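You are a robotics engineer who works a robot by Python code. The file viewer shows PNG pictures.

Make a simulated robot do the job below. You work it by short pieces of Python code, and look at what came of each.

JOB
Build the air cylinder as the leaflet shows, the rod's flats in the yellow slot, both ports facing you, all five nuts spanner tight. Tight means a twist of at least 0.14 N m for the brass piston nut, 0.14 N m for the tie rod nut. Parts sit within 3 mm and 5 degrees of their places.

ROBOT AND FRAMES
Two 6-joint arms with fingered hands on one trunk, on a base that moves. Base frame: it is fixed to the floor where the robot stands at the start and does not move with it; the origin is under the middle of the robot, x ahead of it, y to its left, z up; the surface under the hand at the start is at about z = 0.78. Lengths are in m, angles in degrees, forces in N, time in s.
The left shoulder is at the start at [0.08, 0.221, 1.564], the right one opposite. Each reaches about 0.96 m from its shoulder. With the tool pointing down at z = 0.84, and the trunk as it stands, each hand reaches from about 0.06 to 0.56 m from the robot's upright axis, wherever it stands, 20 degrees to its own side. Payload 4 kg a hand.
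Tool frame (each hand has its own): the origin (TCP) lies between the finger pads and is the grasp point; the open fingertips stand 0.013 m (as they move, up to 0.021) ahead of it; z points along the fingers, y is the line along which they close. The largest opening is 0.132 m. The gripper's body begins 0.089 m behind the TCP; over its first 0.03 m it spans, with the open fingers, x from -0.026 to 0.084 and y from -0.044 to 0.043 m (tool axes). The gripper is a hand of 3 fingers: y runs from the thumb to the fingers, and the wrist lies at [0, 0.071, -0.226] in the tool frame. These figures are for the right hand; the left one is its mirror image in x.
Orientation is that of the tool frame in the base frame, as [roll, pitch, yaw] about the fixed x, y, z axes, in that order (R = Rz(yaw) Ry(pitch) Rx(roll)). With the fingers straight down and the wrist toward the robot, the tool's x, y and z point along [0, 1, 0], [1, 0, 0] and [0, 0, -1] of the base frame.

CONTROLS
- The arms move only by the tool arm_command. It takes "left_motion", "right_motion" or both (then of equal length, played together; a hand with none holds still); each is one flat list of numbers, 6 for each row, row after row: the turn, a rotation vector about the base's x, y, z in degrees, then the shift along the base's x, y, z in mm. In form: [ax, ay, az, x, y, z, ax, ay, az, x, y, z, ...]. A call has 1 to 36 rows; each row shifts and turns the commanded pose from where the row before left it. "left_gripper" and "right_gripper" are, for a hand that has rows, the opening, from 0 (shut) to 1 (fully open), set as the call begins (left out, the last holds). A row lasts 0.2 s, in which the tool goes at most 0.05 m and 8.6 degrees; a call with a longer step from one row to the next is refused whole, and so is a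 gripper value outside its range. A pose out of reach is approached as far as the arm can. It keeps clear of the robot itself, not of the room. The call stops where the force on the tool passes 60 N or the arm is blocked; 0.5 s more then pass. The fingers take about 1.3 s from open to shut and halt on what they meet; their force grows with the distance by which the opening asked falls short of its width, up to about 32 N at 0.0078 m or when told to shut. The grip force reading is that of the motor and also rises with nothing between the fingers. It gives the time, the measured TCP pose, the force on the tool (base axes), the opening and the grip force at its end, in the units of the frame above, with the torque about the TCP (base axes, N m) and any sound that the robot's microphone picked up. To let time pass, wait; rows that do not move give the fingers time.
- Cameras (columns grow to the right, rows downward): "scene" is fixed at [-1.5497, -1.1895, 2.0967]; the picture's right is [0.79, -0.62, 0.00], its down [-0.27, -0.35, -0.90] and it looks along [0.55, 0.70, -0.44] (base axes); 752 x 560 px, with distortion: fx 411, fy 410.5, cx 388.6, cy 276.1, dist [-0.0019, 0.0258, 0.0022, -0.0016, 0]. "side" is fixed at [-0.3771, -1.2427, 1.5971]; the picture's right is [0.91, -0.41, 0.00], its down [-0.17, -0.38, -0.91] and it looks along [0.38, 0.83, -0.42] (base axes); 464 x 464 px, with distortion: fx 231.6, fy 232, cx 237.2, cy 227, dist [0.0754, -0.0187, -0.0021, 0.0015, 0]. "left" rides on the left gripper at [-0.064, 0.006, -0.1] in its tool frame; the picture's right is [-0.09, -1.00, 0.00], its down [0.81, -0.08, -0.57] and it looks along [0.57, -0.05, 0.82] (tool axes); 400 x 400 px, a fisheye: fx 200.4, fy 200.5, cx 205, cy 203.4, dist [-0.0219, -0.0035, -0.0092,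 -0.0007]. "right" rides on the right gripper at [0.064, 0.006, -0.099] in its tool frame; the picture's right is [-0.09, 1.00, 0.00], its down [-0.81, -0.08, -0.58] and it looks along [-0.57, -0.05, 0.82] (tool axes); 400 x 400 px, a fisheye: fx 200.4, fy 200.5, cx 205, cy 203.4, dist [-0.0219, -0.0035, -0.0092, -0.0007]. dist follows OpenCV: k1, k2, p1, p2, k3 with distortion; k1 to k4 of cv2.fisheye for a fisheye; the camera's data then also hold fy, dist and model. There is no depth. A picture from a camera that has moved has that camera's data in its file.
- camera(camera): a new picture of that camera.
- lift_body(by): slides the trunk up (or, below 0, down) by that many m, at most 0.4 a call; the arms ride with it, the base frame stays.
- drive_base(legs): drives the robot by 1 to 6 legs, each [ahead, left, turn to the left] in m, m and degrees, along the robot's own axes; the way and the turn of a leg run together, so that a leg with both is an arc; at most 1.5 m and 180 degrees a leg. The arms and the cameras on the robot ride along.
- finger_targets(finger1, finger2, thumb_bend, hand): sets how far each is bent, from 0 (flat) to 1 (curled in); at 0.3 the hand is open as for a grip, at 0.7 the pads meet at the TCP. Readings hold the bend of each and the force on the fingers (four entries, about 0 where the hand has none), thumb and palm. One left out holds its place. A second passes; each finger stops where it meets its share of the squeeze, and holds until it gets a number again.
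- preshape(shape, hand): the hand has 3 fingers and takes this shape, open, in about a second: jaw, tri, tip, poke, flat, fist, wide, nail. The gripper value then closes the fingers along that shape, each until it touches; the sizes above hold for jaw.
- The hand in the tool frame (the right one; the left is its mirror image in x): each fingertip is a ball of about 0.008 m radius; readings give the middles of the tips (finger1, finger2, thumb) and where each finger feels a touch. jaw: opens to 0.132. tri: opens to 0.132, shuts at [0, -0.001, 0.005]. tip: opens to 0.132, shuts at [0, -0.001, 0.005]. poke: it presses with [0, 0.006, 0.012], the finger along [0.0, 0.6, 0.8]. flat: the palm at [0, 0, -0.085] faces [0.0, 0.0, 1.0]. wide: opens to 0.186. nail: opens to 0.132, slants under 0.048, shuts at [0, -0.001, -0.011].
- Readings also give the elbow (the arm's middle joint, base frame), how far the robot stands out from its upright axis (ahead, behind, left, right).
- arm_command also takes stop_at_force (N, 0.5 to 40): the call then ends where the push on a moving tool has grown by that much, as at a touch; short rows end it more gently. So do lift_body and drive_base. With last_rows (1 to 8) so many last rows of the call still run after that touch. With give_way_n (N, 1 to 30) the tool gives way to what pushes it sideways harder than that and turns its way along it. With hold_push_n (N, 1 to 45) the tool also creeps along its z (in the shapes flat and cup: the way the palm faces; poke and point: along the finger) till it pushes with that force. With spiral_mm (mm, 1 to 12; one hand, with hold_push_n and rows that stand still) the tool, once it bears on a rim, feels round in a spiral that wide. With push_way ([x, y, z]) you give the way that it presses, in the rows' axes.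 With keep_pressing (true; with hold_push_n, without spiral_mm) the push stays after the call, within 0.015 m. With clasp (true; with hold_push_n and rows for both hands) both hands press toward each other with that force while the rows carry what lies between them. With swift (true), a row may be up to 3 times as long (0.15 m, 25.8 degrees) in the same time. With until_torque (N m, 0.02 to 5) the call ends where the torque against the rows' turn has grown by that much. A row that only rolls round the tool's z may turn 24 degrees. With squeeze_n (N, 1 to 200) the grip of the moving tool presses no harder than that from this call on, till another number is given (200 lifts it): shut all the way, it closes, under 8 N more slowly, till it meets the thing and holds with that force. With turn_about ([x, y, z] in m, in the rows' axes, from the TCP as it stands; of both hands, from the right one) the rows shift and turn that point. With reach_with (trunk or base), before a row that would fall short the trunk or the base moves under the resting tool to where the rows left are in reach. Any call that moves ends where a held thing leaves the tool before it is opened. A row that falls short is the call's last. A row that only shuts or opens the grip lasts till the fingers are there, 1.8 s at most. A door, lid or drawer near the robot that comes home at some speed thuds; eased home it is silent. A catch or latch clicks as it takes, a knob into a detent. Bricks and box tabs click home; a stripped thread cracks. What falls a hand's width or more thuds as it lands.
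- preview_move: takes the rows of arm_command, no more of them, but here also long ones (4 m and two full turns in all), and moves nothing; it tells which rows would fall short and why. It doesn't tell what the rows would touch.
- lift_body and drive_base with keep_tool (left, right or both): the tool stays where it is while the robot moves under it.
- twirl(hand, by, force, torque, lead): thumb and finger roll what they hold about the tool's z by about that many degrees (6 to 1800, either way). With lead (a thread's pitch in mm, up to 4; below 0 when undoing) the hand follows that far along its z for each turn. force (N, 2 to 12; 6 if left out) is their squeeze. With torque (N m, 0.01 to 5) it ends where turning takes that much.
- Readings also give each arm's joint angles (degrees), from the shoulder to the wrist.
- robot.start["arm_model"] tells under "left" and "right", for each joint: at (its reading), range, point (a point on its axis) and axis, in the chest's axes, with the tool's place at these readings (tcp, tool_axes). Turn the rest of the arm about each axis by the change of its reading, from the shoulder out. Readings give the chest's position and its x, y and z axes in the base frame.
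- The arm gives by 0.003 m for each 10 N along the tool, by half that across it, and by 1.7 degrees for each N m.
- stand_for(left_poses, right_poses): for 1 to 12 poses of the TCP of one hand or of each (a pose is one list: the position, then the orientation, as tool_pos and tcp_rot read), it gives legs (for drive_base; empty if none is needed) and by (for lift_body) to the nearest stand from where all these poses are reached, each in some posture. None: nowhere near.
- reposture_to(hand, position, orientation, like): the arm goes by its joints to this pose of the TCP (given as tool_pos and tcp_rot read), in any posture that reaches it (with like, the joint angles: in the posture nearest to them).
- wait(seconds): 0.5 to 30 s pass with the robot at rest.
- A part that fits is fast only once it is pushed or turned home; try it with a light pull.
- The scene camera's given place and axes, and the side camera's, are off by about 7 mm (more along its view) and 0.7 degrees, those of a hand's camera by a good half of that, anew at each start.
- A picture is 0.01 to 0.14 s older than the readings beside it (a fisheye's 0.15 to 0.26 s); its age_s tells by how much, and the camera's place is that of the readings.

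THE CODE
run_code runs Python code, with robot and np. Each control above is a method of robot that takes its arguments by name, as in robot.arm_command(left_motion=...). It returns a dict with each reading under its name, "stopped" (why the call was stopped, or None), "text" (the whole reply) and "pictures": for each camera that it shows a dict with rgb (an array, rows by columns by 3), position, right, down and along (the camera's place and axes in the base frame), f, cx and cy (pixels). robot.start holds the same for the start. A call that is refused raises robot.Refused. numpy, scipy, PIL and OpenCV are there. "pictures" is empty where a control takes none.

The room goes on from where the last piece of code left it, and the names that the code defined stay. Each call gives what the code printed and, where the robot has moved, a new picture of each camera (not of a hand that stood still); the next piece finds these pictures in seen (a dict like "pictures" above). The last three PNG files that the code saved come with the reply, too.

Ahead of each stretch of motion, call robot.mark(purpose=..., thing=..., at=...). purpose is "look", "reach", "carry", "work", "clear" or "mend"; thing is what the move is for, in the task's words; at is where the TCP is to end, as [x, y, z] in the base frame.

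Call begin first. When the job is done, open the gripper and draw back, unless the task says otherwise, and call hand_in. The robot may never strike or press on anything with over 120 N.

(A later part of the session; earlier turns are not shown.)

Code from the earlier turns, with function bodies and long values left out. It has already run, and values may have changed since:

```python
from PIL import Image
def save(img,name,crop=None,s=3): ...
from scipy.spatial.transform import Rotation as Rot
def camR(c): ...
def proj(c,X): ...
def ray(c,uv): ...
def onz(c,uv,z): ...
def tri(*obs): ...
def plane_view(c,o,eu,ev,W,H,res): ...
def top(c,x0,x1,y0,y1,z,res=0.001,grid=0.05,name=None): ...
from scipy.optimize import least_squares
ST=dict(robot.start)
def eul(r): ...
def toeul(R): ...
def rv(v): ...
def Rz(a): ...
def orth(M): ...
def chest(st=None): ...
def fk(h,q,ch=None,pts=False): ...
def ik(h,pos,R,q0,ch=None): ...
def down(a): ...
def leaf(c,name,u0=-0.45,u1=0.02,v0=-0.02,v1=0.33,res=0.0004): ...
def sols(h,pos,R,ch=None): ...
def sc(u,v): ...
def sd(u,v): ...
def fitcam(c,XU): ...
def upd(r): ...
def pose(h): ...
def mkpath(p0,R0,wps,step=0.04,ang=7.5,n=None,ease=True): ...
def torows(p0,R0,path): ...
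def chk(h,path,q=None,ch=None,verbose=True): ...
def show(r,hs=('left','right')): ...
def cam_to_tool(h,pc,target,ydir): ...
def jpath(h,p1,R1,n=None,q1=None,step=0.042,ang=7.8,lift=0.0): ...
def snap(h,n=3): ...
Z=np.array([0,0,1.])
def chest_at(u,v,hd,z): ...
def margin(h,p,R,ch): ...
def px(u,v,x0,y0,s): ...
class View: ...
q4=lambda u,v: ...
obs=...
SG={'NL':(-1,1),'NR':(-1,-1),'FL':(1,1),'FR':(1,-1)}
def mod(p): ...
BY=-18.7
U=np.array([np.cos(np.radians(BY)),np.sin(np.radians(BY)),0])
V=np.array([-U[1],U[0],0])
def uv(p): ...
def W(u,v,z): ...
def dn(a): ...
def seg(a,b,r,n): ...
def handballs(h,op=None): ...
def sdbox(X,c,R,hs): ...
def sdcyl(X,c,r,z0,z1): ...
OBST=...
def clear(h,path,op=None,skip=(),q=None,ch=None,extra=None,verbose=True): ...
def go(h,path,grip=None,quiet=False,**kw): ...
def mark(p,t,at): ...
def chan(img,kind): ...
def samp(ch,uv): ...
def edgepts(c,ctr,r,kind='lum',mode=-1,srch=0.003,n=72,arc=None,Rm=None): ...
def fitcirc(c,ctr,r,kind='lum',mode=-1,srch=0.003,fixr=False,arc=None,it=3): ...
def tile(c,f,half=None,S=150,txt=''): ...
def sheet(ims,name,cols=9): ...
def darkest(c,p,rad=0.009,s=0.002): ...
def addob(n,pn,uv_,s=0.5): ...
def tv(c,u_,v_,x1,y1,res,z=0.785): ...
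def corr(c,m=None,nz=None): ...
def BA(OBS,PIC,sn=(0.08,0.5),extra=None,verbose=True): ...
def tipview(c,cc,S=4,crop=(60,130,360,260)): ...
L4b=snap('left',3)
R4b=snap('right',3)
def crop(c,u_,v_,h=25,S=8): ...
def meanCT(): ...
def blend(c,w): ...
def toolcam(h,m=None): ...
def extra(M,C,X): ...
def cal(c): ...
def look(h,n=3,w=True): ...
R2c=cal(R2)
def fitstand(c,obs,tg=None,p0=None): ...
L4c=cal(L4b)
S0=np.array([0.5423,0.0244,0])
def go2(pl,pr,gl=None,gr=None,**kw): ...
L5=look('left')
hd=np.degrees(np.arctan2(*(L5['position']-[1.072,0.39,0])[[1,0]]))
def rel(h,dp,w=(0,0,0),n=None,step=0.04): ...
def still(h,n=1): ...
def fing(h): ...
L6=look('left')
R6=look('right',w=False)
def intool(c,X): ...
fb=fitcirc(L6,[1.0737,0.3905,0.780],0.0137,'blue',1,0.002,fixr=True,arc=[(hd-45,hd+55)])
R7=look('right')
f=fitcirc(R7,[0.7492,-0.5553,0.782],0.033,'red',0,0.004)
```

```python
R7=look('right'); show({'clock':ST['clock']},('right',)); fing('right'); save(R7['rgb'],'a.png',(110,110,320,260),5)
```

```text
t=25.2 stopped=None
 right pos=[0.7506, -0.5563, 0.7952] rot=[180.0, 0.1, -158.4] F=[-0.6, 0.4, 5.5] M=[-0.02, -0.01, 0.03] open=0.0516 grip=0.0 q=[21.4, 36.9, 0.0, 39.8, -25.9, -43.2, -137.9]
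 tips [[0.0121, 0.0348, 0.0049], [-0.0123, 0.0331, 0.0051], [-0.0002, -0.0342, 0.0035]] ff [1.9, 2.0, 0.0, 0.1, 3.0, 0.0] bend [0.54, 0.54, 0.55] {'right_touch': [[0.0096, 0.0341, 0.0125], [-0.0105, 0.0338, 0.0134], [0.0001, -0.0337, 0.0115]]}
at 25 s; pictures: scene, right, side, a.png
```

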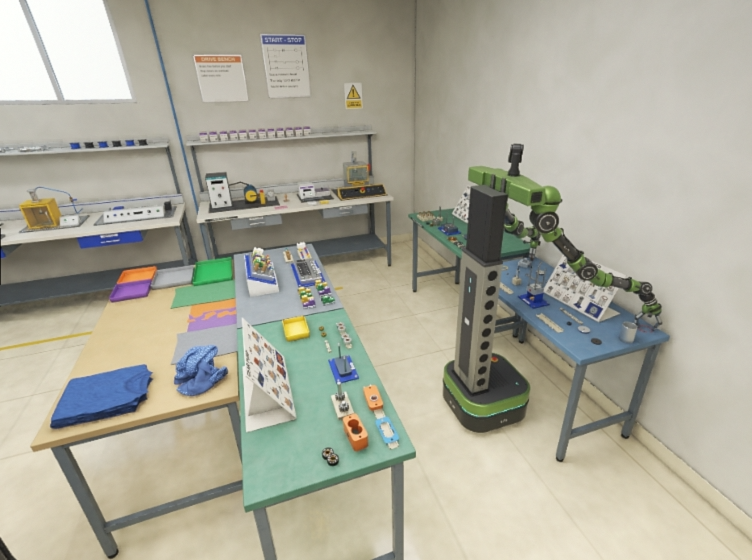

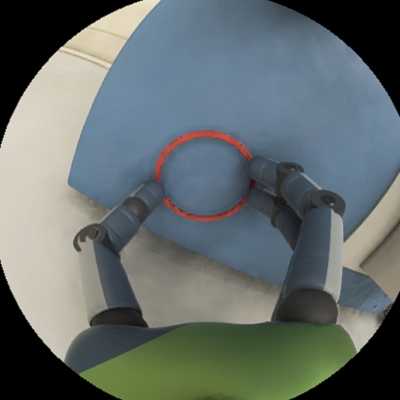

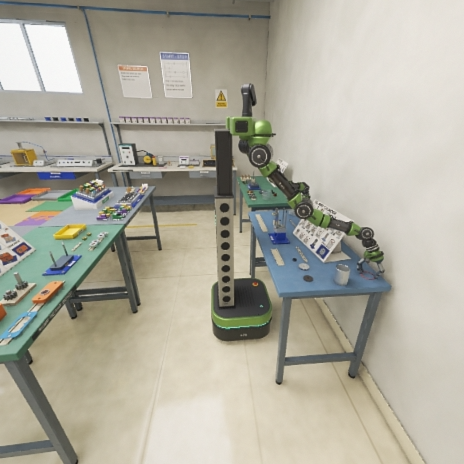

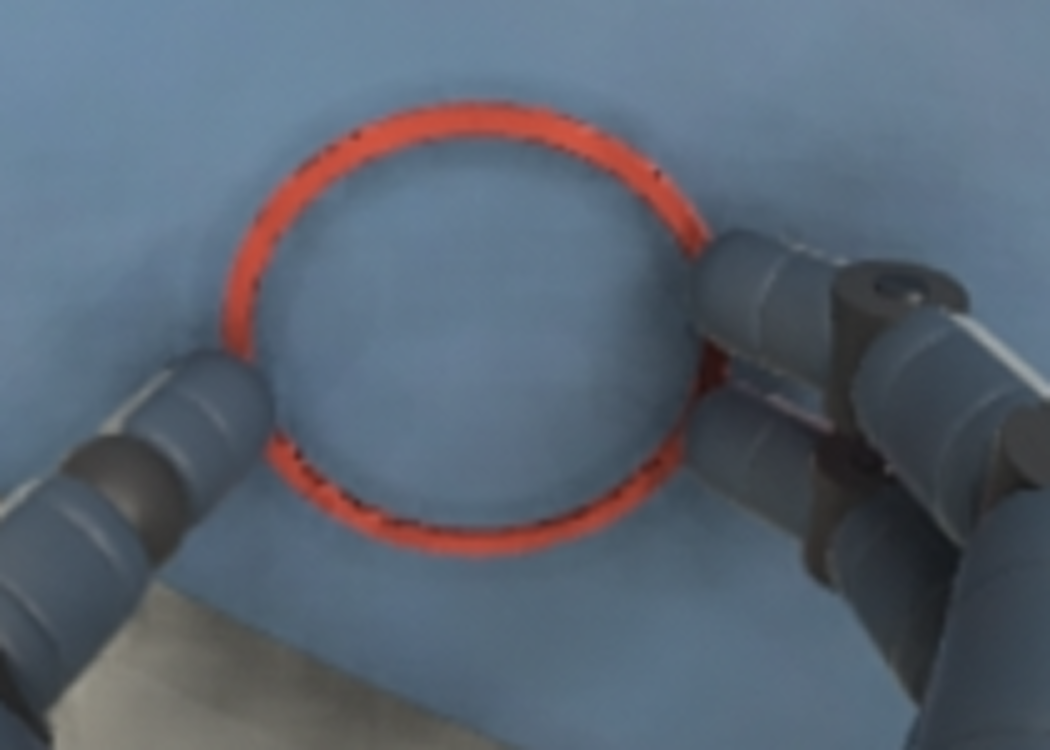

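```python
oc=np.array([0.7495,-0.5553,0.782]); Rn=dn(140); pp=oc+0.033*Rn[:,1]
p,R=pose('right'); path=mkpath(p,R,[(p+0.012*Z,R),(np.r_[pp[:2],0.812],Rn)])
clear('right',path,op=0.132)
mark('mend','O-ring',np.r_[pp[:2],0.812])
r=go('right',path,grip=0.45)
r=upd(robot.preshape(shape='nail',hand='right')); fing('right'); print(ST['right_opening'])
r=go('right',still('right',1),grip=0.125,squeeze_n=200); fing('right')
R8=look('right'); fing('right'); print(ST['right_opening']); Image.fromarray(tipview(R8,R8,crop=(40,100,360,340))).save('a.png')
f=fitcirc(R8,oc,0.033,'red',0,0.004); print(f['c'],f['r']*2,intool(R8,f['c']),R8['toolb'][0])
```

```text
right 3 rows; ikerr 0.0 jump 9 margin 17 [  21   28    0   58  -16  -48 -155] {'table': (0.009, 0), 'wall': (0.014, 0), 'leaflet': (0.038, 2)}
t=26.4 stopped=None
 right pos=[0.7312, -0.5264, 0.8091] rot=[179.8, 0.1, -148.9] F=[0.1, -0.5, 0.0] M=[-0.04, 0.02, 0.02] open=0.0602 grip=0.2 q=[21.3, 26.7, 0.0, 59.6, -15.9, -49.0, -154.6]
 tips [[0.0116, 0.0731, 0.0056], [-0.0118, 0.0733, 0.0061], [0.0007, -0.0758, 0.0038]] ff [0.1, 0.0, 0.0, 0.0, 0.0, 0.0] bend [0.31, 0.31, 0.3] {'right_touch': [[0.0096, 0.0341, 0.0125], [-0.0105, 0.0338, 0.0134], [0.0001, -0.0337, 0.0115]]}
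0.1316
t=30.1 stopped=None
 right pos=[0.7307, -0.5267, 0.8094] rot=[179.8, 0.1, -149.0] F=[-0.1, -0.7, 0.1] M=[-0.01, -0.01, -0.01] open=0.0161 grip=0.1 q=[21.4, 26.7, 0.0, 59.7, -15.8, -49.1, -154.7]
 tips [[0.0125, 0.0163, -0.0105], [-0.0114, 0.0165, -0.0115], [-0.0002, -0.0162, -0.0123]] ff [0.0, 0.0, 0.0, 0.0, 0.1, 0.1] bend [0.71, 0.71, 0.51] {'right_touch': [[0.0096, 0.0341, 0.0125], [-0.0105, 0.0338, 0.0134], [0.0001, -0.0337, 0.0115]]}
 tips [[0.0125, 0.0163, -0.0105], [-0.0114, 0.0165, -0.0115], [-0.0005, -0.0172, -0.0108]] ff [0.1, 0.0, 0.0, 0.0, 0.0, 0.0] bend [0.71, 0.71, 0.51] {'right_touch': [[0.0096, 0.0341, 0.0125], [-0.0105, 0.0338, 0.0134], [0.0001, -0.0337, 0.0115]]}
0.016
[ 0.7495 -0.5552  0.782 ] 0.06579034121387775 [-0.0003 -0.0348  0.0274] [ 0.7313 -0.5256  0.8095]
at 31 s; pictures: scene, right, side, a.png
```

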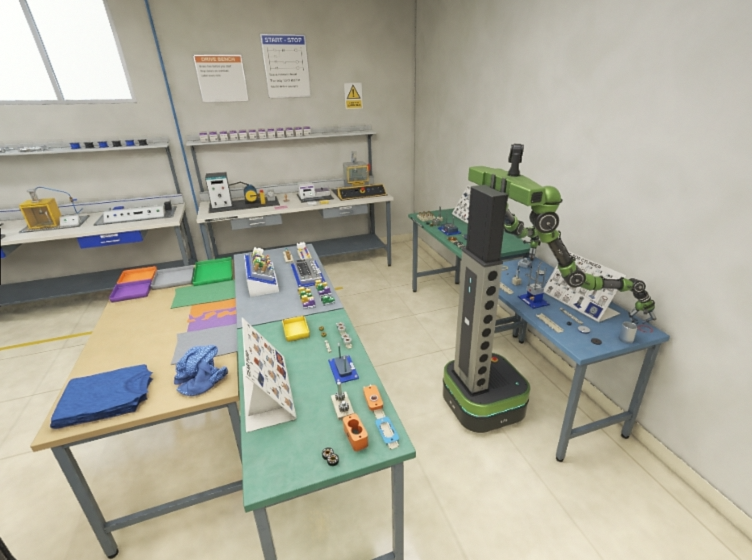

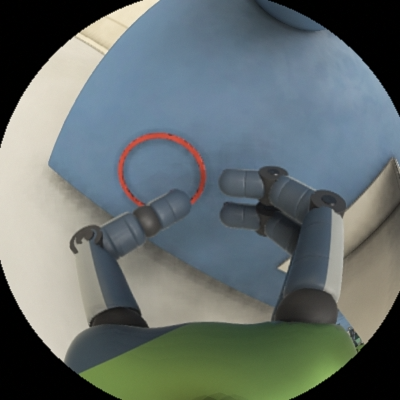

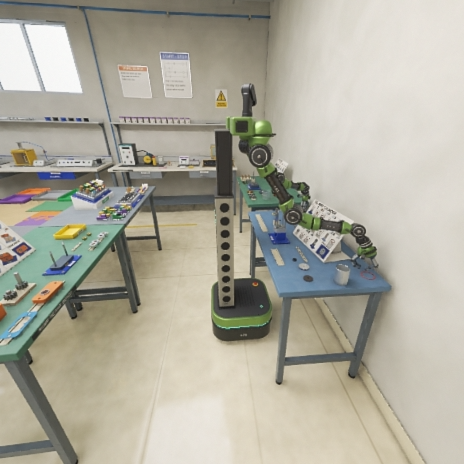

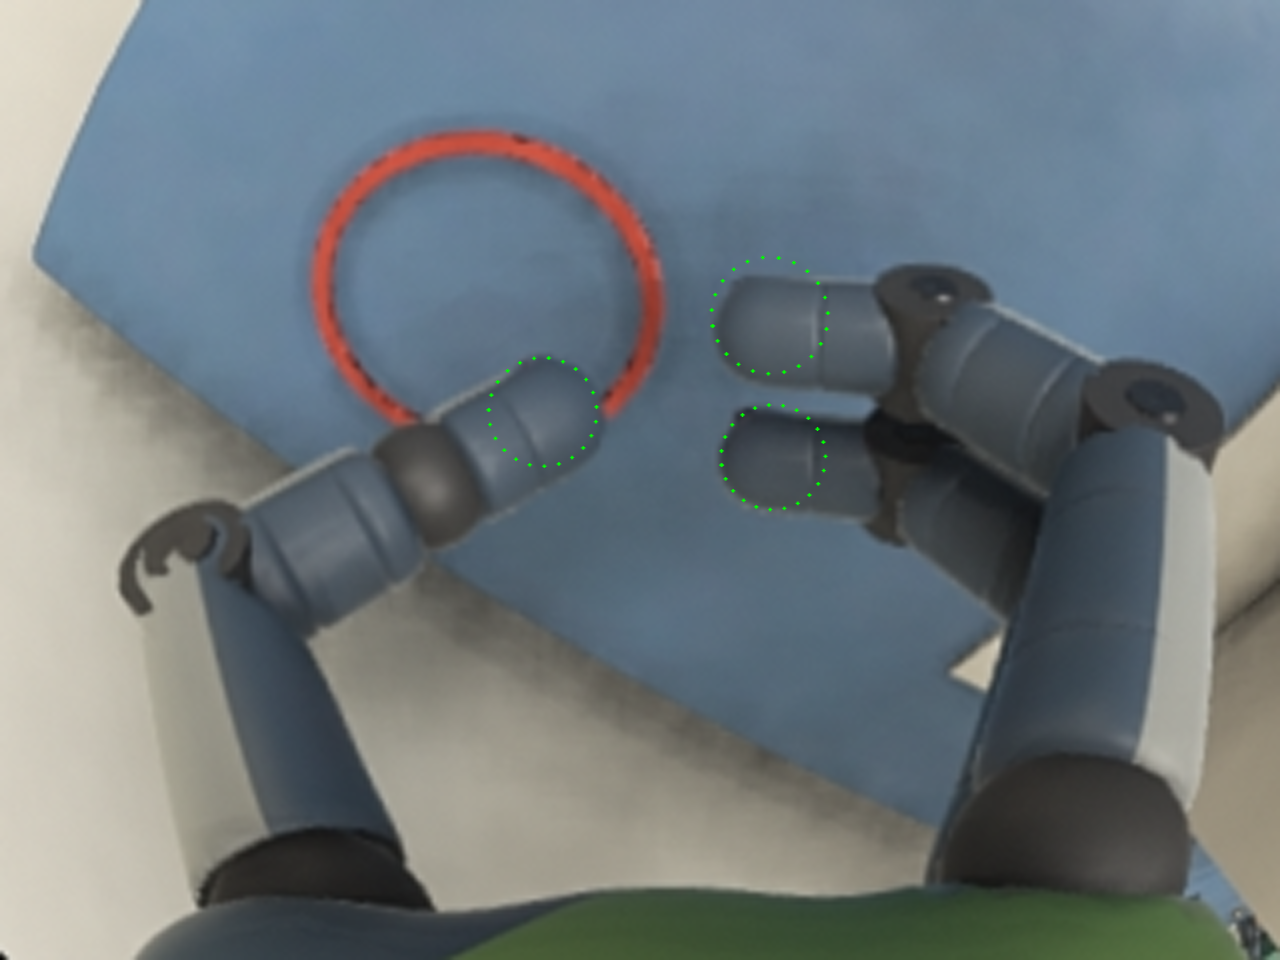

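```python
pb_,Rb_=R8['toolb']; t=pb_-0.003*Rb_[:,1]; t[2]=0.784
mark('reach','O-ring',t)
r=go('right',rel('right',t-pb_,n=2),quiet=True)
r=go('right',still('right',5),hold_push_n=3); fing('right')
r=go('right',still('right',6),grip=0,squeeze_n=5,hold_push_n=3); fing('right')
R9=look('right'); show({},('right',)); fing('right'); save(R9['rgb'],'a.png',(80,110,320,290),5)
```

```text
t=32.9 stopped=None
 right pos=[0.7331, -0.529, 0.7792] rot=[179.9, 0.1, -149.0] F=[1.3, 0.2, 1.3] M=[-0.03, 0.04, -0.01] open=0.016 grip=0.0 q=[21.4, 29.1, 0.0, 50.4, -17.7, -42.4, -152.0]
 tips [[0.0125, 0.0163, -0.0105], [-0.0114, 0.0165, -0.0115], [-0.0005, -0.0172, -0.0108]] ff [0.0, 0.0, 0.0, 0.0, 1.9, 0.0] bend [0.71, 0.71, 0.51] {'right_touch': [None, None, [0.0003, -0.0154, -0.0013]]}
t=34.9 stopped=None
 right pos=[0.7321, -0.529, 0.7796] rot=[179.8, 0.2, -149.0] F=[-1.3, 1.3, 2.6] M=[0.03, 0.01, -0.03] open=0.0 grip=5.2 q=[21.5, 29.2, 0.0, 50.1, -17.7, -42.3, -152.0]
 tips [[0.0119, 0.0056, -0.0108], [-0.0118, 0.0056, -0.0098], [0.0009, -0.0057, -0.0132]] ff [2.0, 3.2, 0.0, 0.0, 4.7, 0.0] bend [0.75, 0.75, 0.61] {'right_touch': [[0.0063, -0.0002, -0.0042], [-0.0069, 0.0004, -0.004], [-0.0009, -0.0018, -0.0047]]}
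t=-1.0 stopped=None
 right pos=[0.7321, -0.5289, 0.7796] rot=[179.8, 0.2, -149.0] F=[-1.4, 0.7, 2.8] M=[0.02, 0.02, -0.01] open=0.0 grip=5.1 q=[21.5, 29.2, 0.0, 50.1, -17.7, -42.3, -152.0]
 tips [[0.0119, 0.0056, -0.0108], [-0.0118, 0.0056, -0.0098], [0.0009, -0.0057, -0.0132]] ff [1.8, 2.9, 0.1, 0.0, 4.8, 0.0] bend [0.75, 0.75, 0.61] {'right_touch': [[0.0067, 0.0, -0.0039], [-0.0071, 0.0, -0.0042], [-0.0013, -0.0018, -0.0053]]}
at 35 s; pictures: scene, right, side, a.png
```

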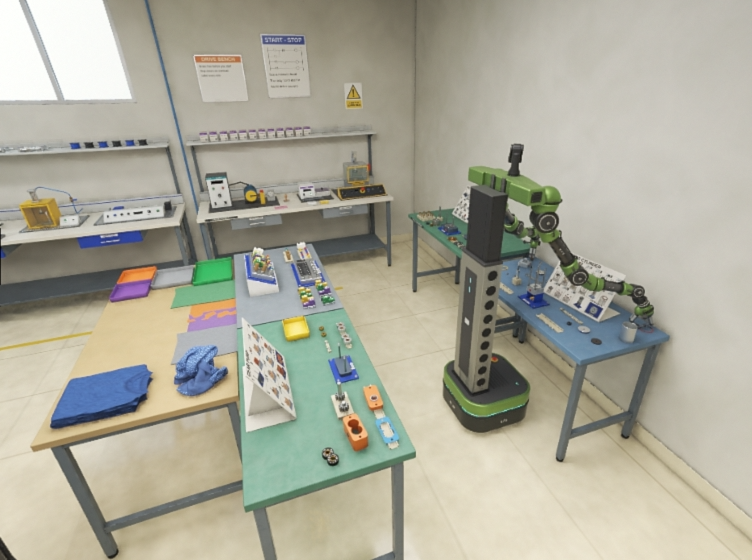

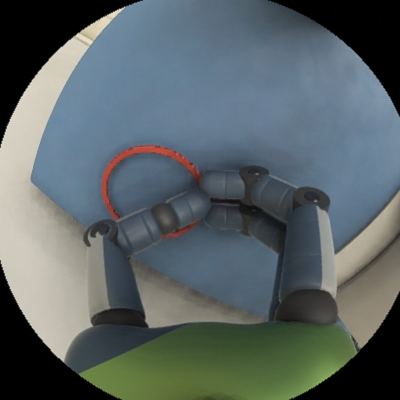

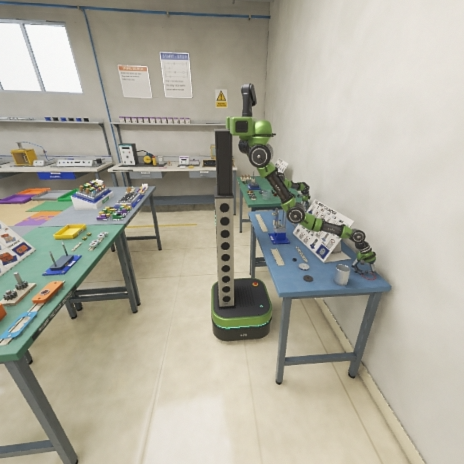

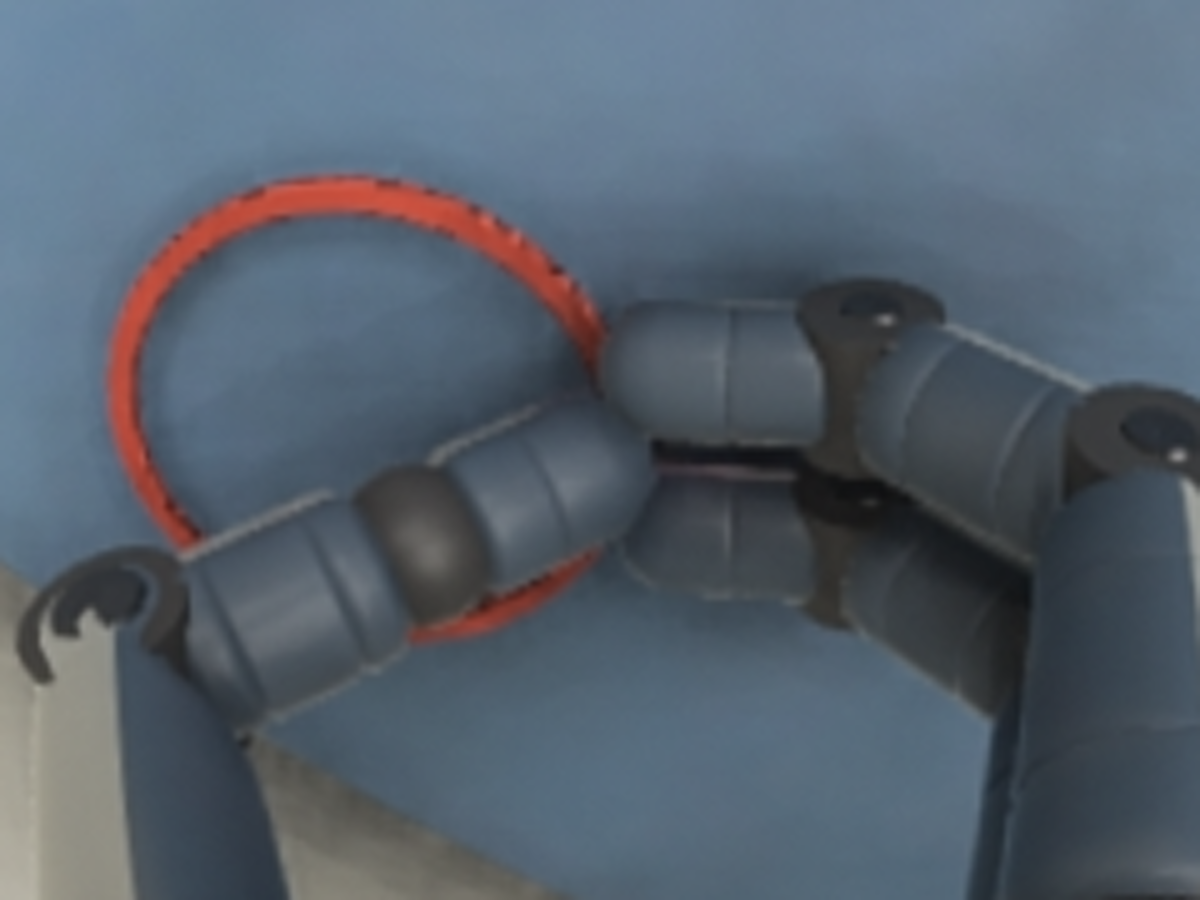

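```python
def fit3d(c,ctr,r,kind,mode,Rm=None,srch=0.004,arc=None,it=4,fixtilt=False):
    "circle of known radius, free pose"
    ctr=np.array(ctr,float); Rm=np.eye(3) if Rm is None else Rm.copy()
    for k in range(it):
        X,w=edgepts(c,ctr,r,kind,mode,srch*(1 if k<2 else 0.5),n=120,arc=arc,Rm=Rm)
        ok=w>0.4*np.percentile(w,75); X=X[ok]; D=X-c['position']; D/=np.linalg.norm(D,axis=1)[:,None]
        def f(p):
            R_=Rm@rv([p[3],p[4],0]); n=R_[:,2]; cc=ctr+p[:3]/1000
            t=((cc-c['position'])@n)/(D@n); Y=c['position']+D*t[:,None]
            return np.r_[(np.linalg.norm(Y-cc,axis=1)-r)*1000,p[3:]*(10 if fixtilt else 0.002)]
        s=least_squares(f,np.zeros(5),loss='cauchy',f_scale=0.25); ctr=ctr+s.x[:3]/1000; Rm=Rm@rv([s.x[3],s.x[4],0])
    return dict(c=ctr,R=Rm,n=len(X),rms=float(np.median(np.abs(s.fun))),pts=X)
mark('carry','O-ring',pose('right')[0]+0.024*Z)
r=go('right',rel('right',[0,0,0.024],n=3)); fing('right')
R10=look('right'); fing('right'); save(R10['rgb'],'a.png',(80,110,320,290),5)
```

```text
t=36.4 stopped=None
 right pos=[0.7317, -0.5283, 0.8] rot=[179.8, 0.1, -149.0] F=[-0.5, 0.0, 0.3] M=[0.03, 0.0, 0.01] open=0.0 grip=4.7 q=[21.4, 27.7, 0.0, 56.4, -16.3, -46.9, -153.9]
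 tips [[0.0119, 0.0056, -0.0108], [-0.0118, 0.0056, -0.0098], [-0.0007, -0.006, -0.0117]] ff [1.2, 2.2, 0.1, 0.1, 3.5, 0.1] bend [0.75, 0.75, 0.61] {'right_touch': [[0.0074, 0.0, -0.0051], [-0.0071, 0.0004, -0.0038], [-0.0018, -0.0018, -0.0034]]}
 tips [[0.0119, 0.0056, -0.0108], [-0.0118, 0.0056, -0.0098], [-0.0007, -0.006, -0.0117]] ff [1.1, 2.2, 0.0, 0.1, 3.5, 0.0] bend [0.75, 0.75, 0.61] {'right_touch': [[0.0067, 0.0006, -0.0053], [-0.0075, 0.0006, -0.004], [-0.0021, -0.0016, -0.0038]]}
at 37 s; pictures: scene, right, side, a.png
```

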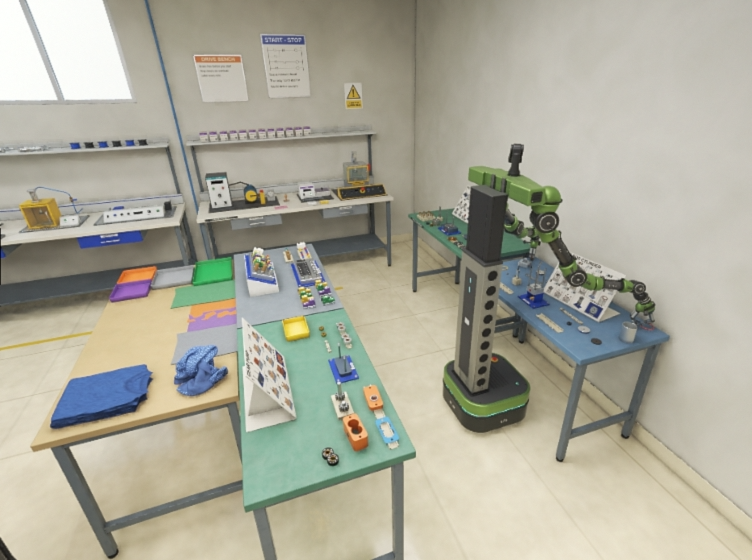

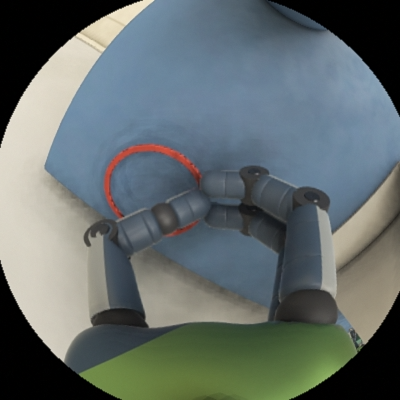

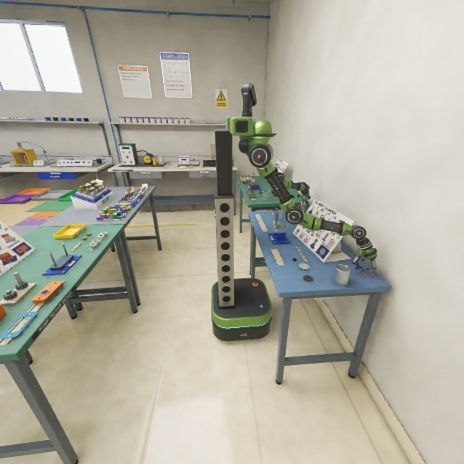

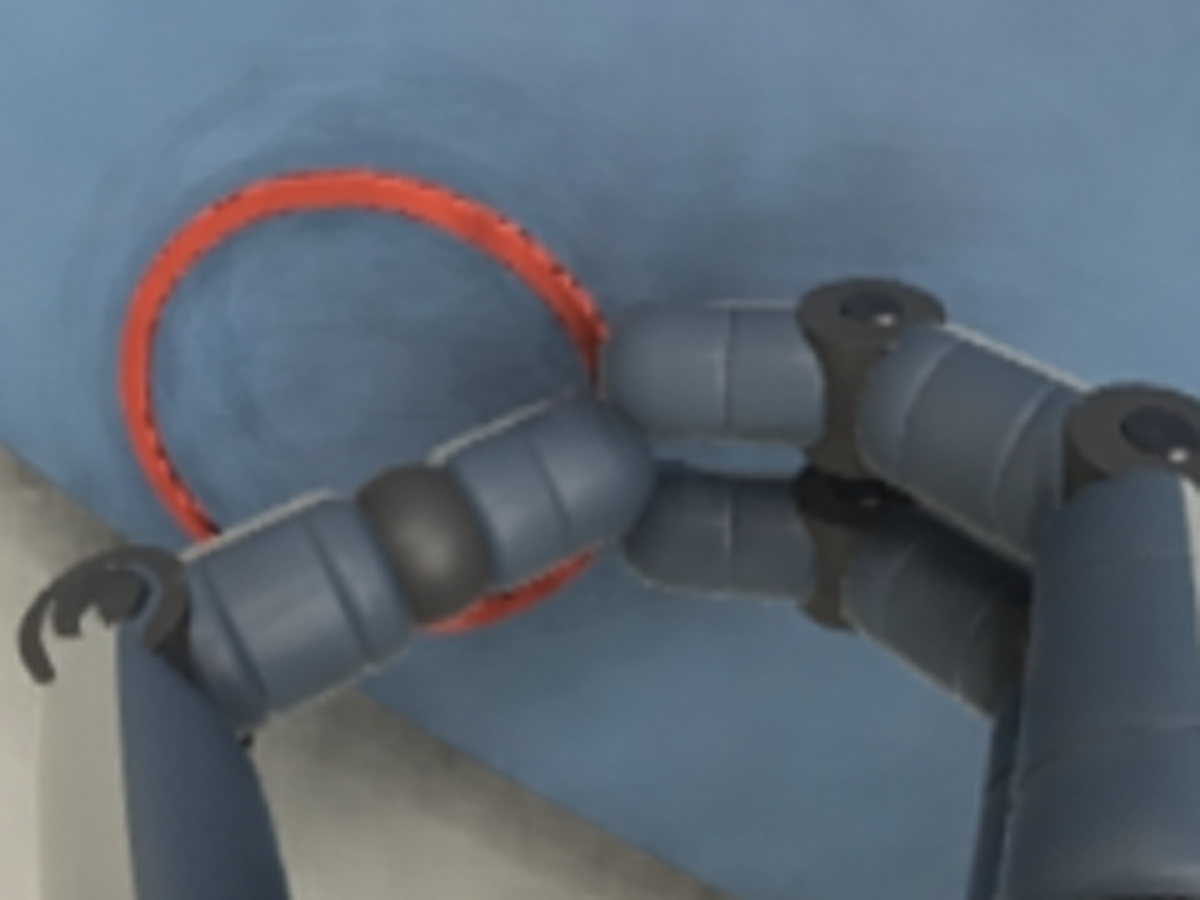

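```python
def ringpose(c,guess_t,r=0.033,kind='red',mode=0,Rt=np.eye(3),srch=0.005):
    p,R=c['toolb']; f=fit3d(c,p+R@np.array(guess_t),r,kind,mode,Rm=R@Rt,srch=srch)
    f['ct']=R.T@(f['c']-p); f['Rt']=R.T@f['R']; return f
f=ringpose(R10,[0,-0.033,-0.001]); print(f['ct'],f['Rt'][:,2],f['n'],f['rms']); RING=f
# wall position from its foot
for c,uv_ in [(cal(L4b),None)]: pass
top(cal(L4b),0.9,1.4,0.2,0.8,0.0,0.0008,0.05,'a.png')
top(cal(R4b),0.3,1.1,-1.2,-0.5,0.0,0.0008,0.05,'b.png')
cp,cR=chest(); ch=(cp+0.12*Z,cR)
pl0=(pose('left')[0]+0.14*Z,pose('left')[1]); pr0=(pose('right')[0]+0.12*Z,pose('right')[1])
pl=mkpath(*pl0,[(W(0.70,0.48,1.04),dn(-160)),(S0+1.055*Z,dn(180))]); clear('left',pl,ch=ch)
Rw=rv(U*25)@dn(180)
pr=mkpath(*pr0,[(W(0.66,-0.17,1.0),dn(150)),(W(0.49,0.02,1.0),Rw)]); clear('right',pr,ch=ch)
print(Rw[:,2]@V)
for th in (30,35,40):
    Ri=rv(V*-th)@dn(180); print(uv(Ri[:,2])); q=clear('right',[(S0-0.033*U+0.892*Z,Ri)],ch=ch,q=[-40,10,0,90,-30,-80,-120])[1]; print(uv(fk('right',q,ch,True)[2][3]),uv(fk('right',q,ch,True)[2][5]))
```

```text
[ 0.0011 -0.0335 -0.0026] [0.0008 0.0453 0.999 ] 78 0.10209785741674762
left 18 rows; ikerr 0.0 jump 21 margin 5 [ -59  -15    0  132  -33  -92 -130] {'wall': (0.042, 0), 'cage': (0.021, 16)}
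right 13 rows; ikerr 33.4 jump 13 margin 0 [   1  -42    0  136   13  -54 -172] {}
0.42261826174069944
[ 0.5   -0.    -0.866]
right 1 rows; ikerr 0.0 jump 50 margin 17 [-90 -22   0  98 -71 -85 -77] {'cage': (-0.025, 0)}
[ 0.2992 -0.1257  1.1714] [0.2988 0.1969 1.052 ]
[ 0.5736  0.     -0.8192]
right 1 rows; ikerr 0.0 jump 54 margin 13 [-94 -21   0  94 -75 -89 -73] {'cage': (-0.026, 0)}
[ 0.3051 -0.1195  1.1698] [0.2855 0.1969 1.0362]
[ 0.6428 -0.     -0.766 ]
right 1 rows; ikerr 0.0 jump 57 margin 10 [-97 -20   0  90 -78 -93 -70] {'cage': (-0.026, 0)}
[ 0.3095 -0.1114  1.1678] [0.2737 0.1969 1.0194]
at 37 s; pictures: a.png, b.png
```

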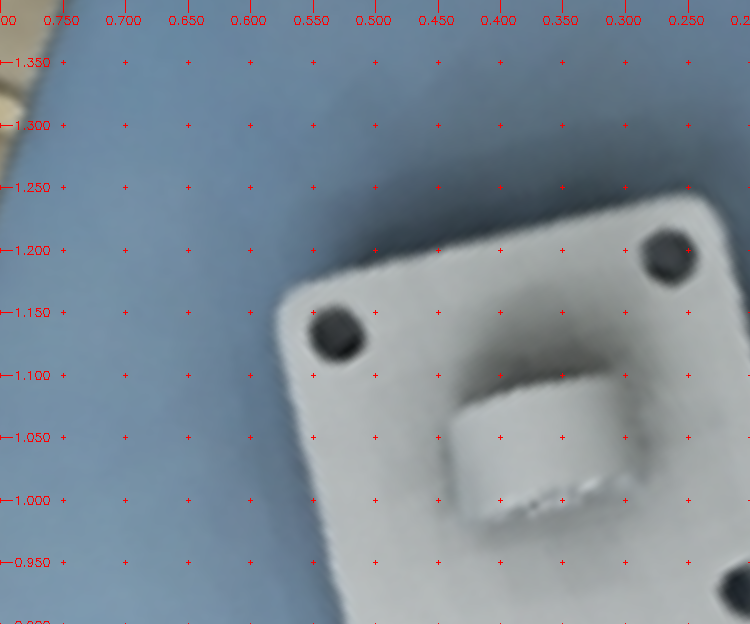

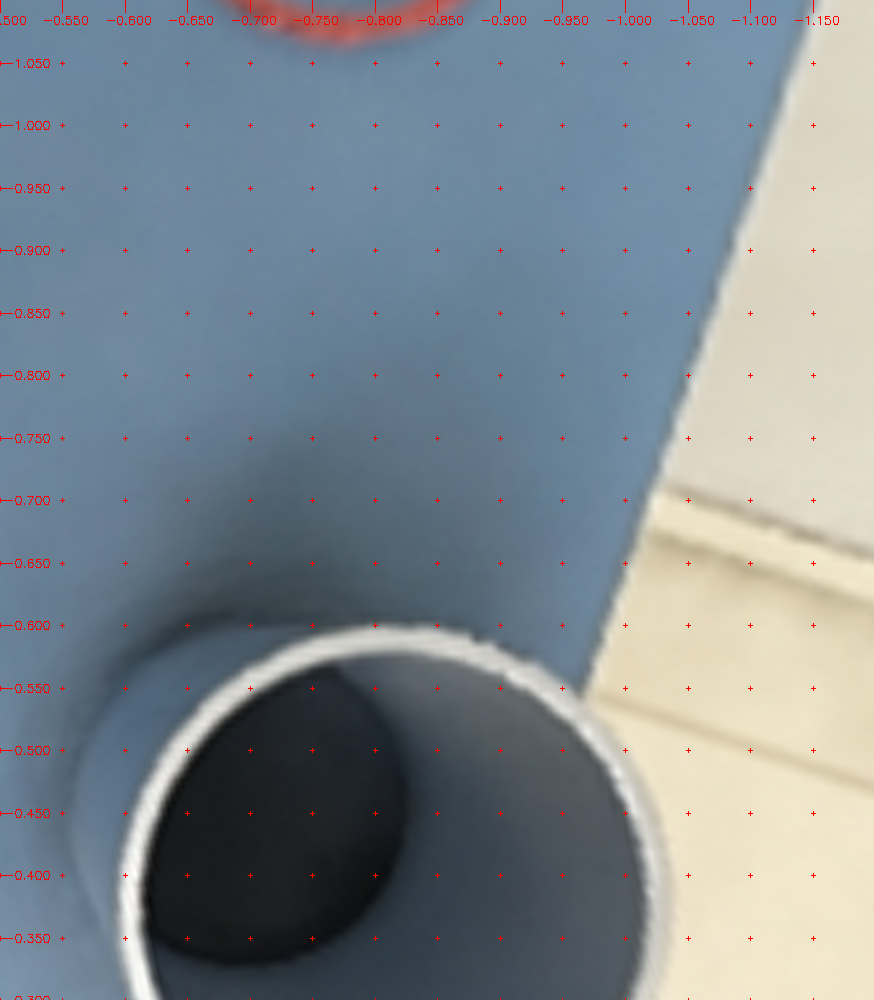

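```python
OBST['wall']=lambda X:0.975-X@U
BUSH=np.array([-0.0001,0.0008,-0.0007])
mark('carry','bush',S0+1.05*Z)
r=go('left',rel('left',[0,0,0.02],n=2),quiet=True)
r=upd(robot.lift_body(by=0.12)); show(r); print(ST['chest position'])
pl1=S0+1.05*Z-dn(180)@np.r_[BUSH[:2],0]
q1=ik('left',pl1,dn(180),[-59,-15,0,132,-33,-92,-130])[0]
pl=jpath('left',pl1,dn(180),q1=q1,lift=0.05); clear('left',pl,extra=np.array([[0,0,0.012,0.018]])); print(np.array([uv(p) for p,R in pl]))
print([round(float(np.degrees(np.arccos(-R[2,2]))),1) for p,R in pl])
pr=mkpath(*pose('right'),[(W(0.62,-0.10,0.99),dn(145))],n=len(pl)); clear('right',pr,extra=np.array([[0,-0.033,0,0.035]]))
```

```text
t=39.8 stopped=None
 left pos=[1.0758, 0.3907, 0.9438] rot=[180.0, 0.0, -63.8] F=[0.4, 0.2, -0.1] M=[-0.02, 0.04, 0.0] open=0.0212 grip=6.2 q=[24.6, 38.1, 0.0, 42.9, -18.4, -44.3, -150.7]
 right pos=[0.7326, -0.5288, 0.92] rot=[179.8, 0.1, -149.0] F=[0.0, -0.2, -1.1] M=[-0.01, -0.04, 0.04] open=0.0 grip=5.3 q=[21.5, 27.8, 0.0, 56.5, -16.3, -47.0, -154.0]
[0.2768, 0.117, 1.5337]
left 23 rows; ikerr 0.0 jump 6 margin 16 [ -58  -16    0  131  -33  -92 -130] {'wall': (0.021, 2), 'leaflet': (-0.02, 12), 'cage': (0.002, 21)}
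[[0.9005 0.6756 0.9488]
 [0.904  0.6363 0.9543]
 [0.9044 0.5974 0.96  ]
 [0.9018 0.5591 0.966 ]
 [0.8962 0.5218 0.9721]
 [0.8878 0.4857 0.9781]
 [0.8767 0.4509 0.9841]
 [0.8631 0.4178 0.9899]
 [0.8471 0.3865 0.9955]
 [0.829  0.3572 1.0008]
 [0.8091 0.33   1.0058]
 [0.7874 0.3051 1.0104]
 [0.7643 0.2826 1.0148]
 [0.7399 0.2626 1.0188]
 [0.7146 0.2451 1.0225]
 [0.6885 0.2302 1.0259]
 [0.662  0.2179 1.0292]
 [0.6353 0.2083 1.0324]
 [0.6086 0.2011 1.0356]
 [0.5822 0.1965 1.0388]
 [0.5562 0.1943 1.0422]
 [0.531  0.1945 1.0459]
 [0.5066 0.1969 1.05  ]]
code35:10: RuntimeWarning: invalid value encountered in arccos
  print([round(float(np.degrees(np.arccos(-R[2,2]))),1) for p,R in pl])
[0.3, 0.6, 0.8, 1.1, 1.3, 1.4, 1.6, 1.7, 1.8, 1.9, 1.9, 2.0, 1.9, 1.9, 1.8, 1.7, 1.6, 1.4, 1.2, 0.9, 0.7, 0.3, nan]
right 23 rows; ikerr 0.0 jump 5 margin 15 [   8  -17    0  122  -18  -69 -152] {'leaflet': (0.038, 12)}
at 40 s; pictures: scene, right, left, side
```

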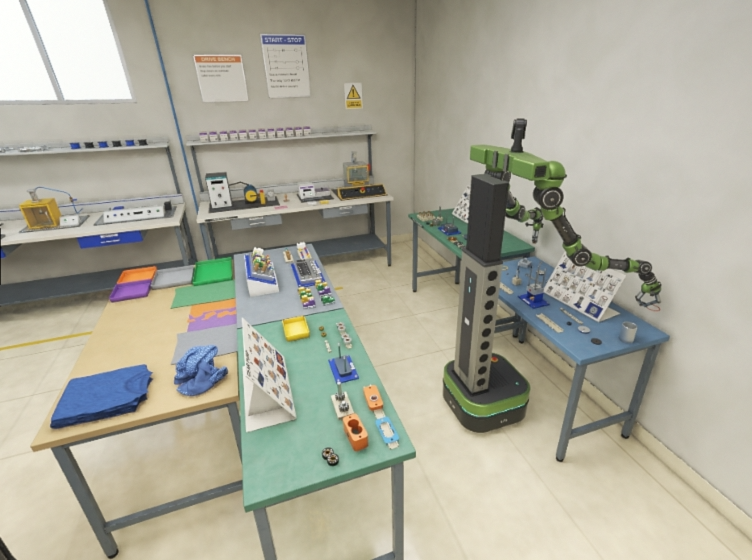

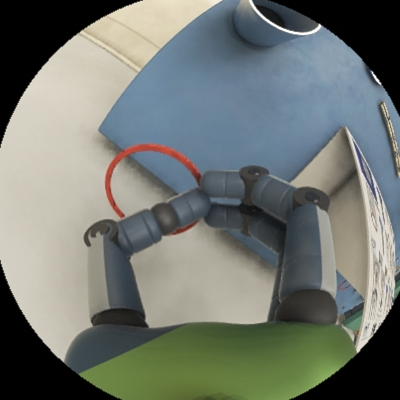

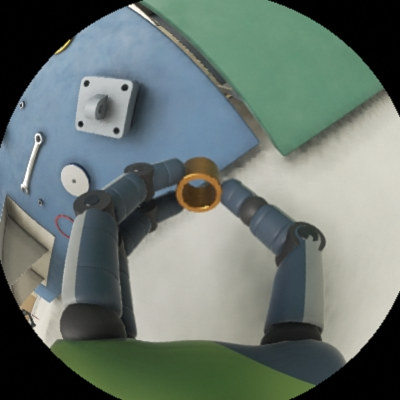

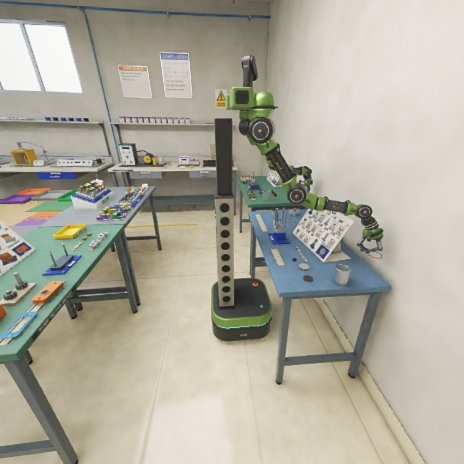

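```python
from scipy.interpolate import PchipInterpolator, CubicSpline
def shoulder(h): cp,cR=chest(); return cp+cR@np.array([0.0745,0.221*(1 if h=='left' else -1),0])
def head_of(R):
    "split R into tilt * down(heading)"
    z=R[:,2]; ax=np.cross([0,0,-1.],z); s=np.linalg.norm(ax); w=ax/max(s,1e-9)*np.arctan2(s,-z[2]); R0=Rot.from_rotvec(-w).as_matrix()@R
    return np.degrees(np.arctan2(R0[1,1],R0[0,1])),w
def wrap(a): return (a+180)%360-180
def spath(h,pts,R1,step=0.04,ang=7.5,n=None,start=None,hold=(0,0),armrel=True):
    "smooth path through pts; heading goes evenly relative to the arm; hold: m at the start/end with fixed orientation"
    p0,R0=start or pose(h); P=np.vstack([p0]+[np.array(p,float) for p in pts])
    s=np.r_[0,np.cumsum(np.linalg.norm(np.diff(P,axis=0),axis=1))]; Q=P@Rz(BY)
    ss=np.linspace(0,s[-1],400); X=PchipInterpolator(s,Q)(ss)@Rz(BY).T
    sh=shoulder(h); ah=np.degrees(np.unwrap(np.arctan2(X[:,1]-sh[1],X[:,0]-sh[0])))
    a0,w0=head_of(R0); a1,w1=head_of(R1)
    u_=np.clip((ss-hold[0])/(s[-1]-hold[0]-hold[1]),0,1); i0=np.searchsorted(ss,hold[0]); i1=min(399,np.searchsorted(ss,s[-1]-hold[1])); ah[:i0]=ah[i0]; ah[i1:]=ah[i1]
    r0=wrap(a0-ah[0]); r1=wrap(a1-ah[-1])
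    if abs(r0)>150 and abs(r1)>150 and r0*r1<0: r1=r0+wrap(r1-r0)
    A=ah+r0+u_*(r1-r0)
    if not armrel: A=A[0]+u_*(A[-1]-A[0])
    Wt=w0+u_[:,None]*(w1-w0)
    dA=np.hypot(np.diff(A),np.degrees(np.linalg.norm(np.diff(Wt,axis=0),axis=1)))
    cost=np.r_[0,np.cumsum(np.maximum(np.linalg.norm(np.diff(X,axis=0),axis=1)/step,dA/ang)+1e-9)]
    k=max(int(np.ceil(cost[-1]*1.02)),n or 1); out=[]
    for j in range(1,k+1):
        t=np.interp(j/k*cost[-1],cost,np.arange(400)); f=lambda Y:np.array([np.interp(t,np.arange(400),y) for y in np.atleast_2d(Y.T)])
        out.append((f(X),Rot.from_rotvec(f(Wt)).as_matrix()@down(f(A)[0])))
    return out
pl=spath('left',[W(0.68,0.42,1.045),W(0.56,0.26,1.058),pl1],dn(180)); r1,_=clear('left',pl,extra=np.array([[0,0,0.012,0.018]]))
pr=spath('right',[W(0.62,-0.10,0.99)],dn(145),n=len(pl)); r2,_=clear('right',pr,extra=np.array([[0,-0.033,0,0.035]]))
if min(v[0] for v in list(r1.values())+list(r2.values()))>0.004:
    r=go2(pl,pr)
    L7=look('left'); R11=look('right',w=False); save(L7['rgb'],'a.png',(60,40,340,300),4)
```

```text
left 17 rows; ikerr 0.0 jump 14 margin 15 [ -58  -16    0  131  -33  -92 -130] {'wall': (0.054, 0), 'cage': (0.006, 16)}
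right 17 rows; ikerr 0.0 jump 6 margin 17 [   8  -17    0  122  -18  -69 -152] {'leaflet': (0.039, 9)}
t=44.2 stopped=None
 left pos=[0.5429, 0.0247, 1.0517] rot=[179.8, -0.1, -108.8] F=[-0.5, 0.4, -0.6] M=[0.05, -0.03, -0.02] open=0.0203 grip=6.3 q=[-58.5, -15.8, 0.0, 131.3, -33.1, -91.6, -129.6]
 right pos=[0.5561, -0.2953, 0.9909] rot=[-180.0, 0.1, -143.6] F=[-0.5, -0.1, 0.0] M=[-0.03, 0.01, 0.01] open=0.0 grip=5.1 q=[8.3, -17.4, 0.0, 122.4, -17.8, -69.0, -152.6]
at 45 s; pictures: scene, right, left, side, a.png
```

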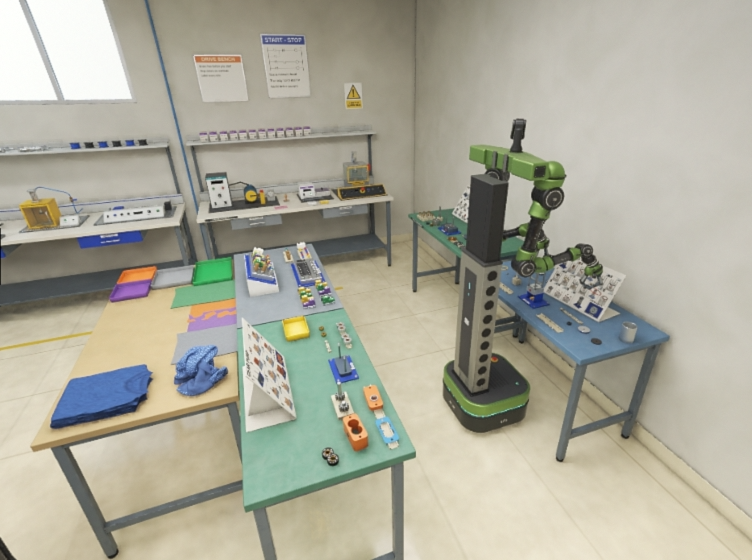

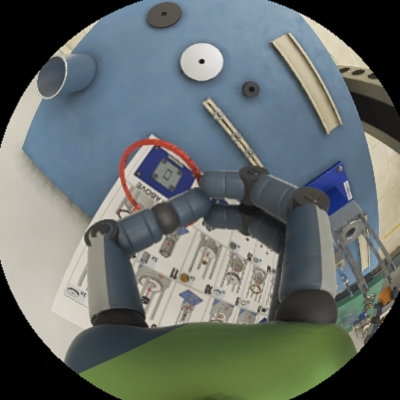

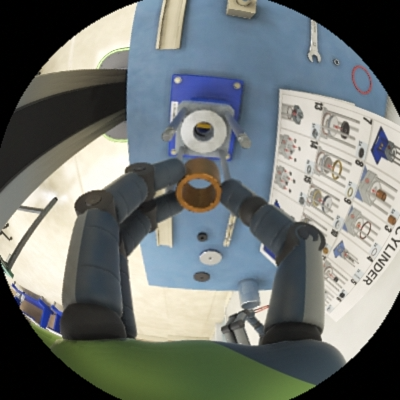

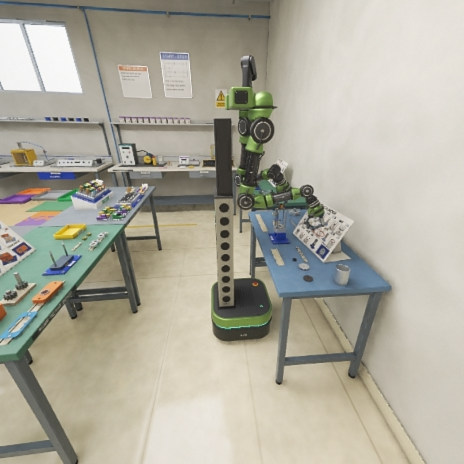

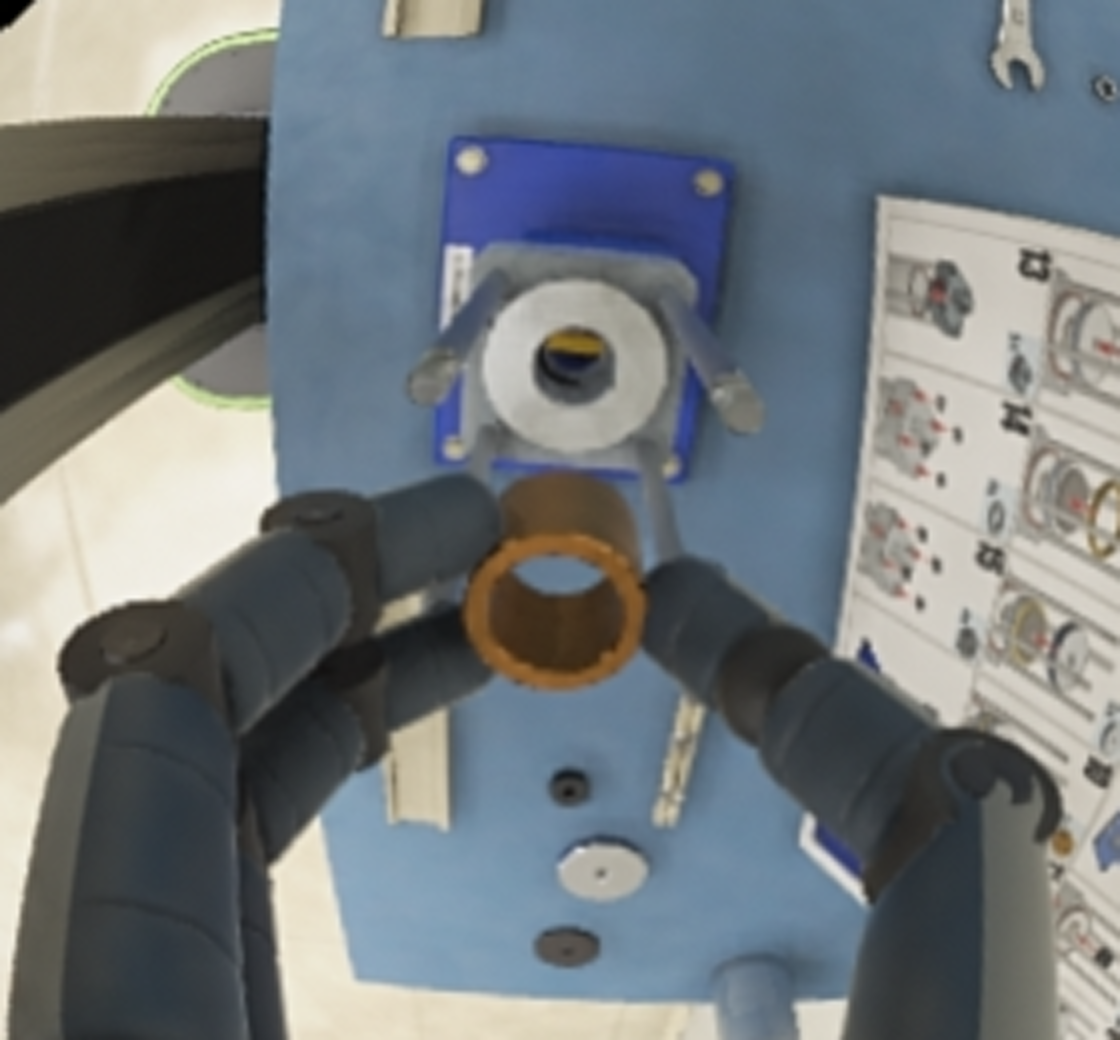

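```python
f=fitcirc(L7,S0+0.886*Z,0.031,'lum',-1,0.003); print(f['c'],f['r']*2,f['rms'],uv(f['c']))
g=fitcirc(L7,f['c'],0.0145,'lum',1,0.003); print(g['c'],g['r']*2,g['rms'])
q7=lambda u_,v_:px(u_,v_,60,40,4)
o7={'sNL':q7(470,160),'sFL':q7(708,182),'sNR':q7(454,447),'tNL':q7(431,382),'tFL':q7(740,409)}
def ff(p):
    M_=mod(p[:8]); r=[proj(L7,M_[k])-np.array(v_) for k,v_ in o7.items()]+[(proj(R2c,M_[k])-np.array(v_))*0.3 for k,v_ in obs.items()]
    r.append((proj(L7,[p[0],p[1],p[4]+0.004])-f['uv'])*3); r.append([(p[3]-0.0565)*1e5]); return np.concatenate(r)
s=least_squares(ff,[.543,.024,-18.5,.0565,.882,1.014,.051,.07],x_scale=[1,1,1000,1,1,1,1,1]); print(s.x,np.round(s.fun,2)); print(L7['toolb'][0],L7['tool'][0])
v=View(L7,S0+0.886*Z,0.00016,1100,1000,up=U); p=s.x
v.circ([p[0],p[1],0.886],f['r'])
for k in SG: v.circ(mod(p)['t'+k],0.004,(255,0,0),16); v.circ(mod(p)['b'+k],0.004,(255,0,255),16)
v.save('a.png')
pt,Rt=L7['toolb']; fo=fitcirc(L7,pt+Rt@BUSH,0.014,'warm',-1,0.002); fi=fitcirc(L7,pt+Rt@BUSH,0.010,'R',1,0.002); print(intool(L7,fo['c']),fo['r']*2,intool(L7,fi['c']),fi['r']*2)
```

```text
[0.5423 0.019  0.886 ] 0.061674569376921236 0.16225174390958538 [0.5076 0.1919 0.886 ]
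[0.5424 0.0195 0.886 ] 0.028047292127629294 0.21778235317944633
[  0.5426   0.0198 -19.0999   0.0565   0.8849   1.0139   0.052    0.0688] [ 0.47 -0.28  0.79 -0.07  0.36 -0.88 -1.88 -0.56 -0.13  0.   -0.28  0.58 -0.3   0.46 -0.26  0.73  0.02  0.48  0.21  0.54  0.26  0.68  0.18  0.93  0.09  1.11
  0.16  1.19 -0.21  1.19 -0.24  1.32  0.09 -0.   -0.02]
[0.5432 0.024  1.0501] [0.5441 0.0235 1.0507]
[-0.0002  0.0009 -0.0007] 0.027401346734347368 [-0.0006  0.0008 -0.0007] 0.020928334034758588
at 45 s; pictures: a.png
```

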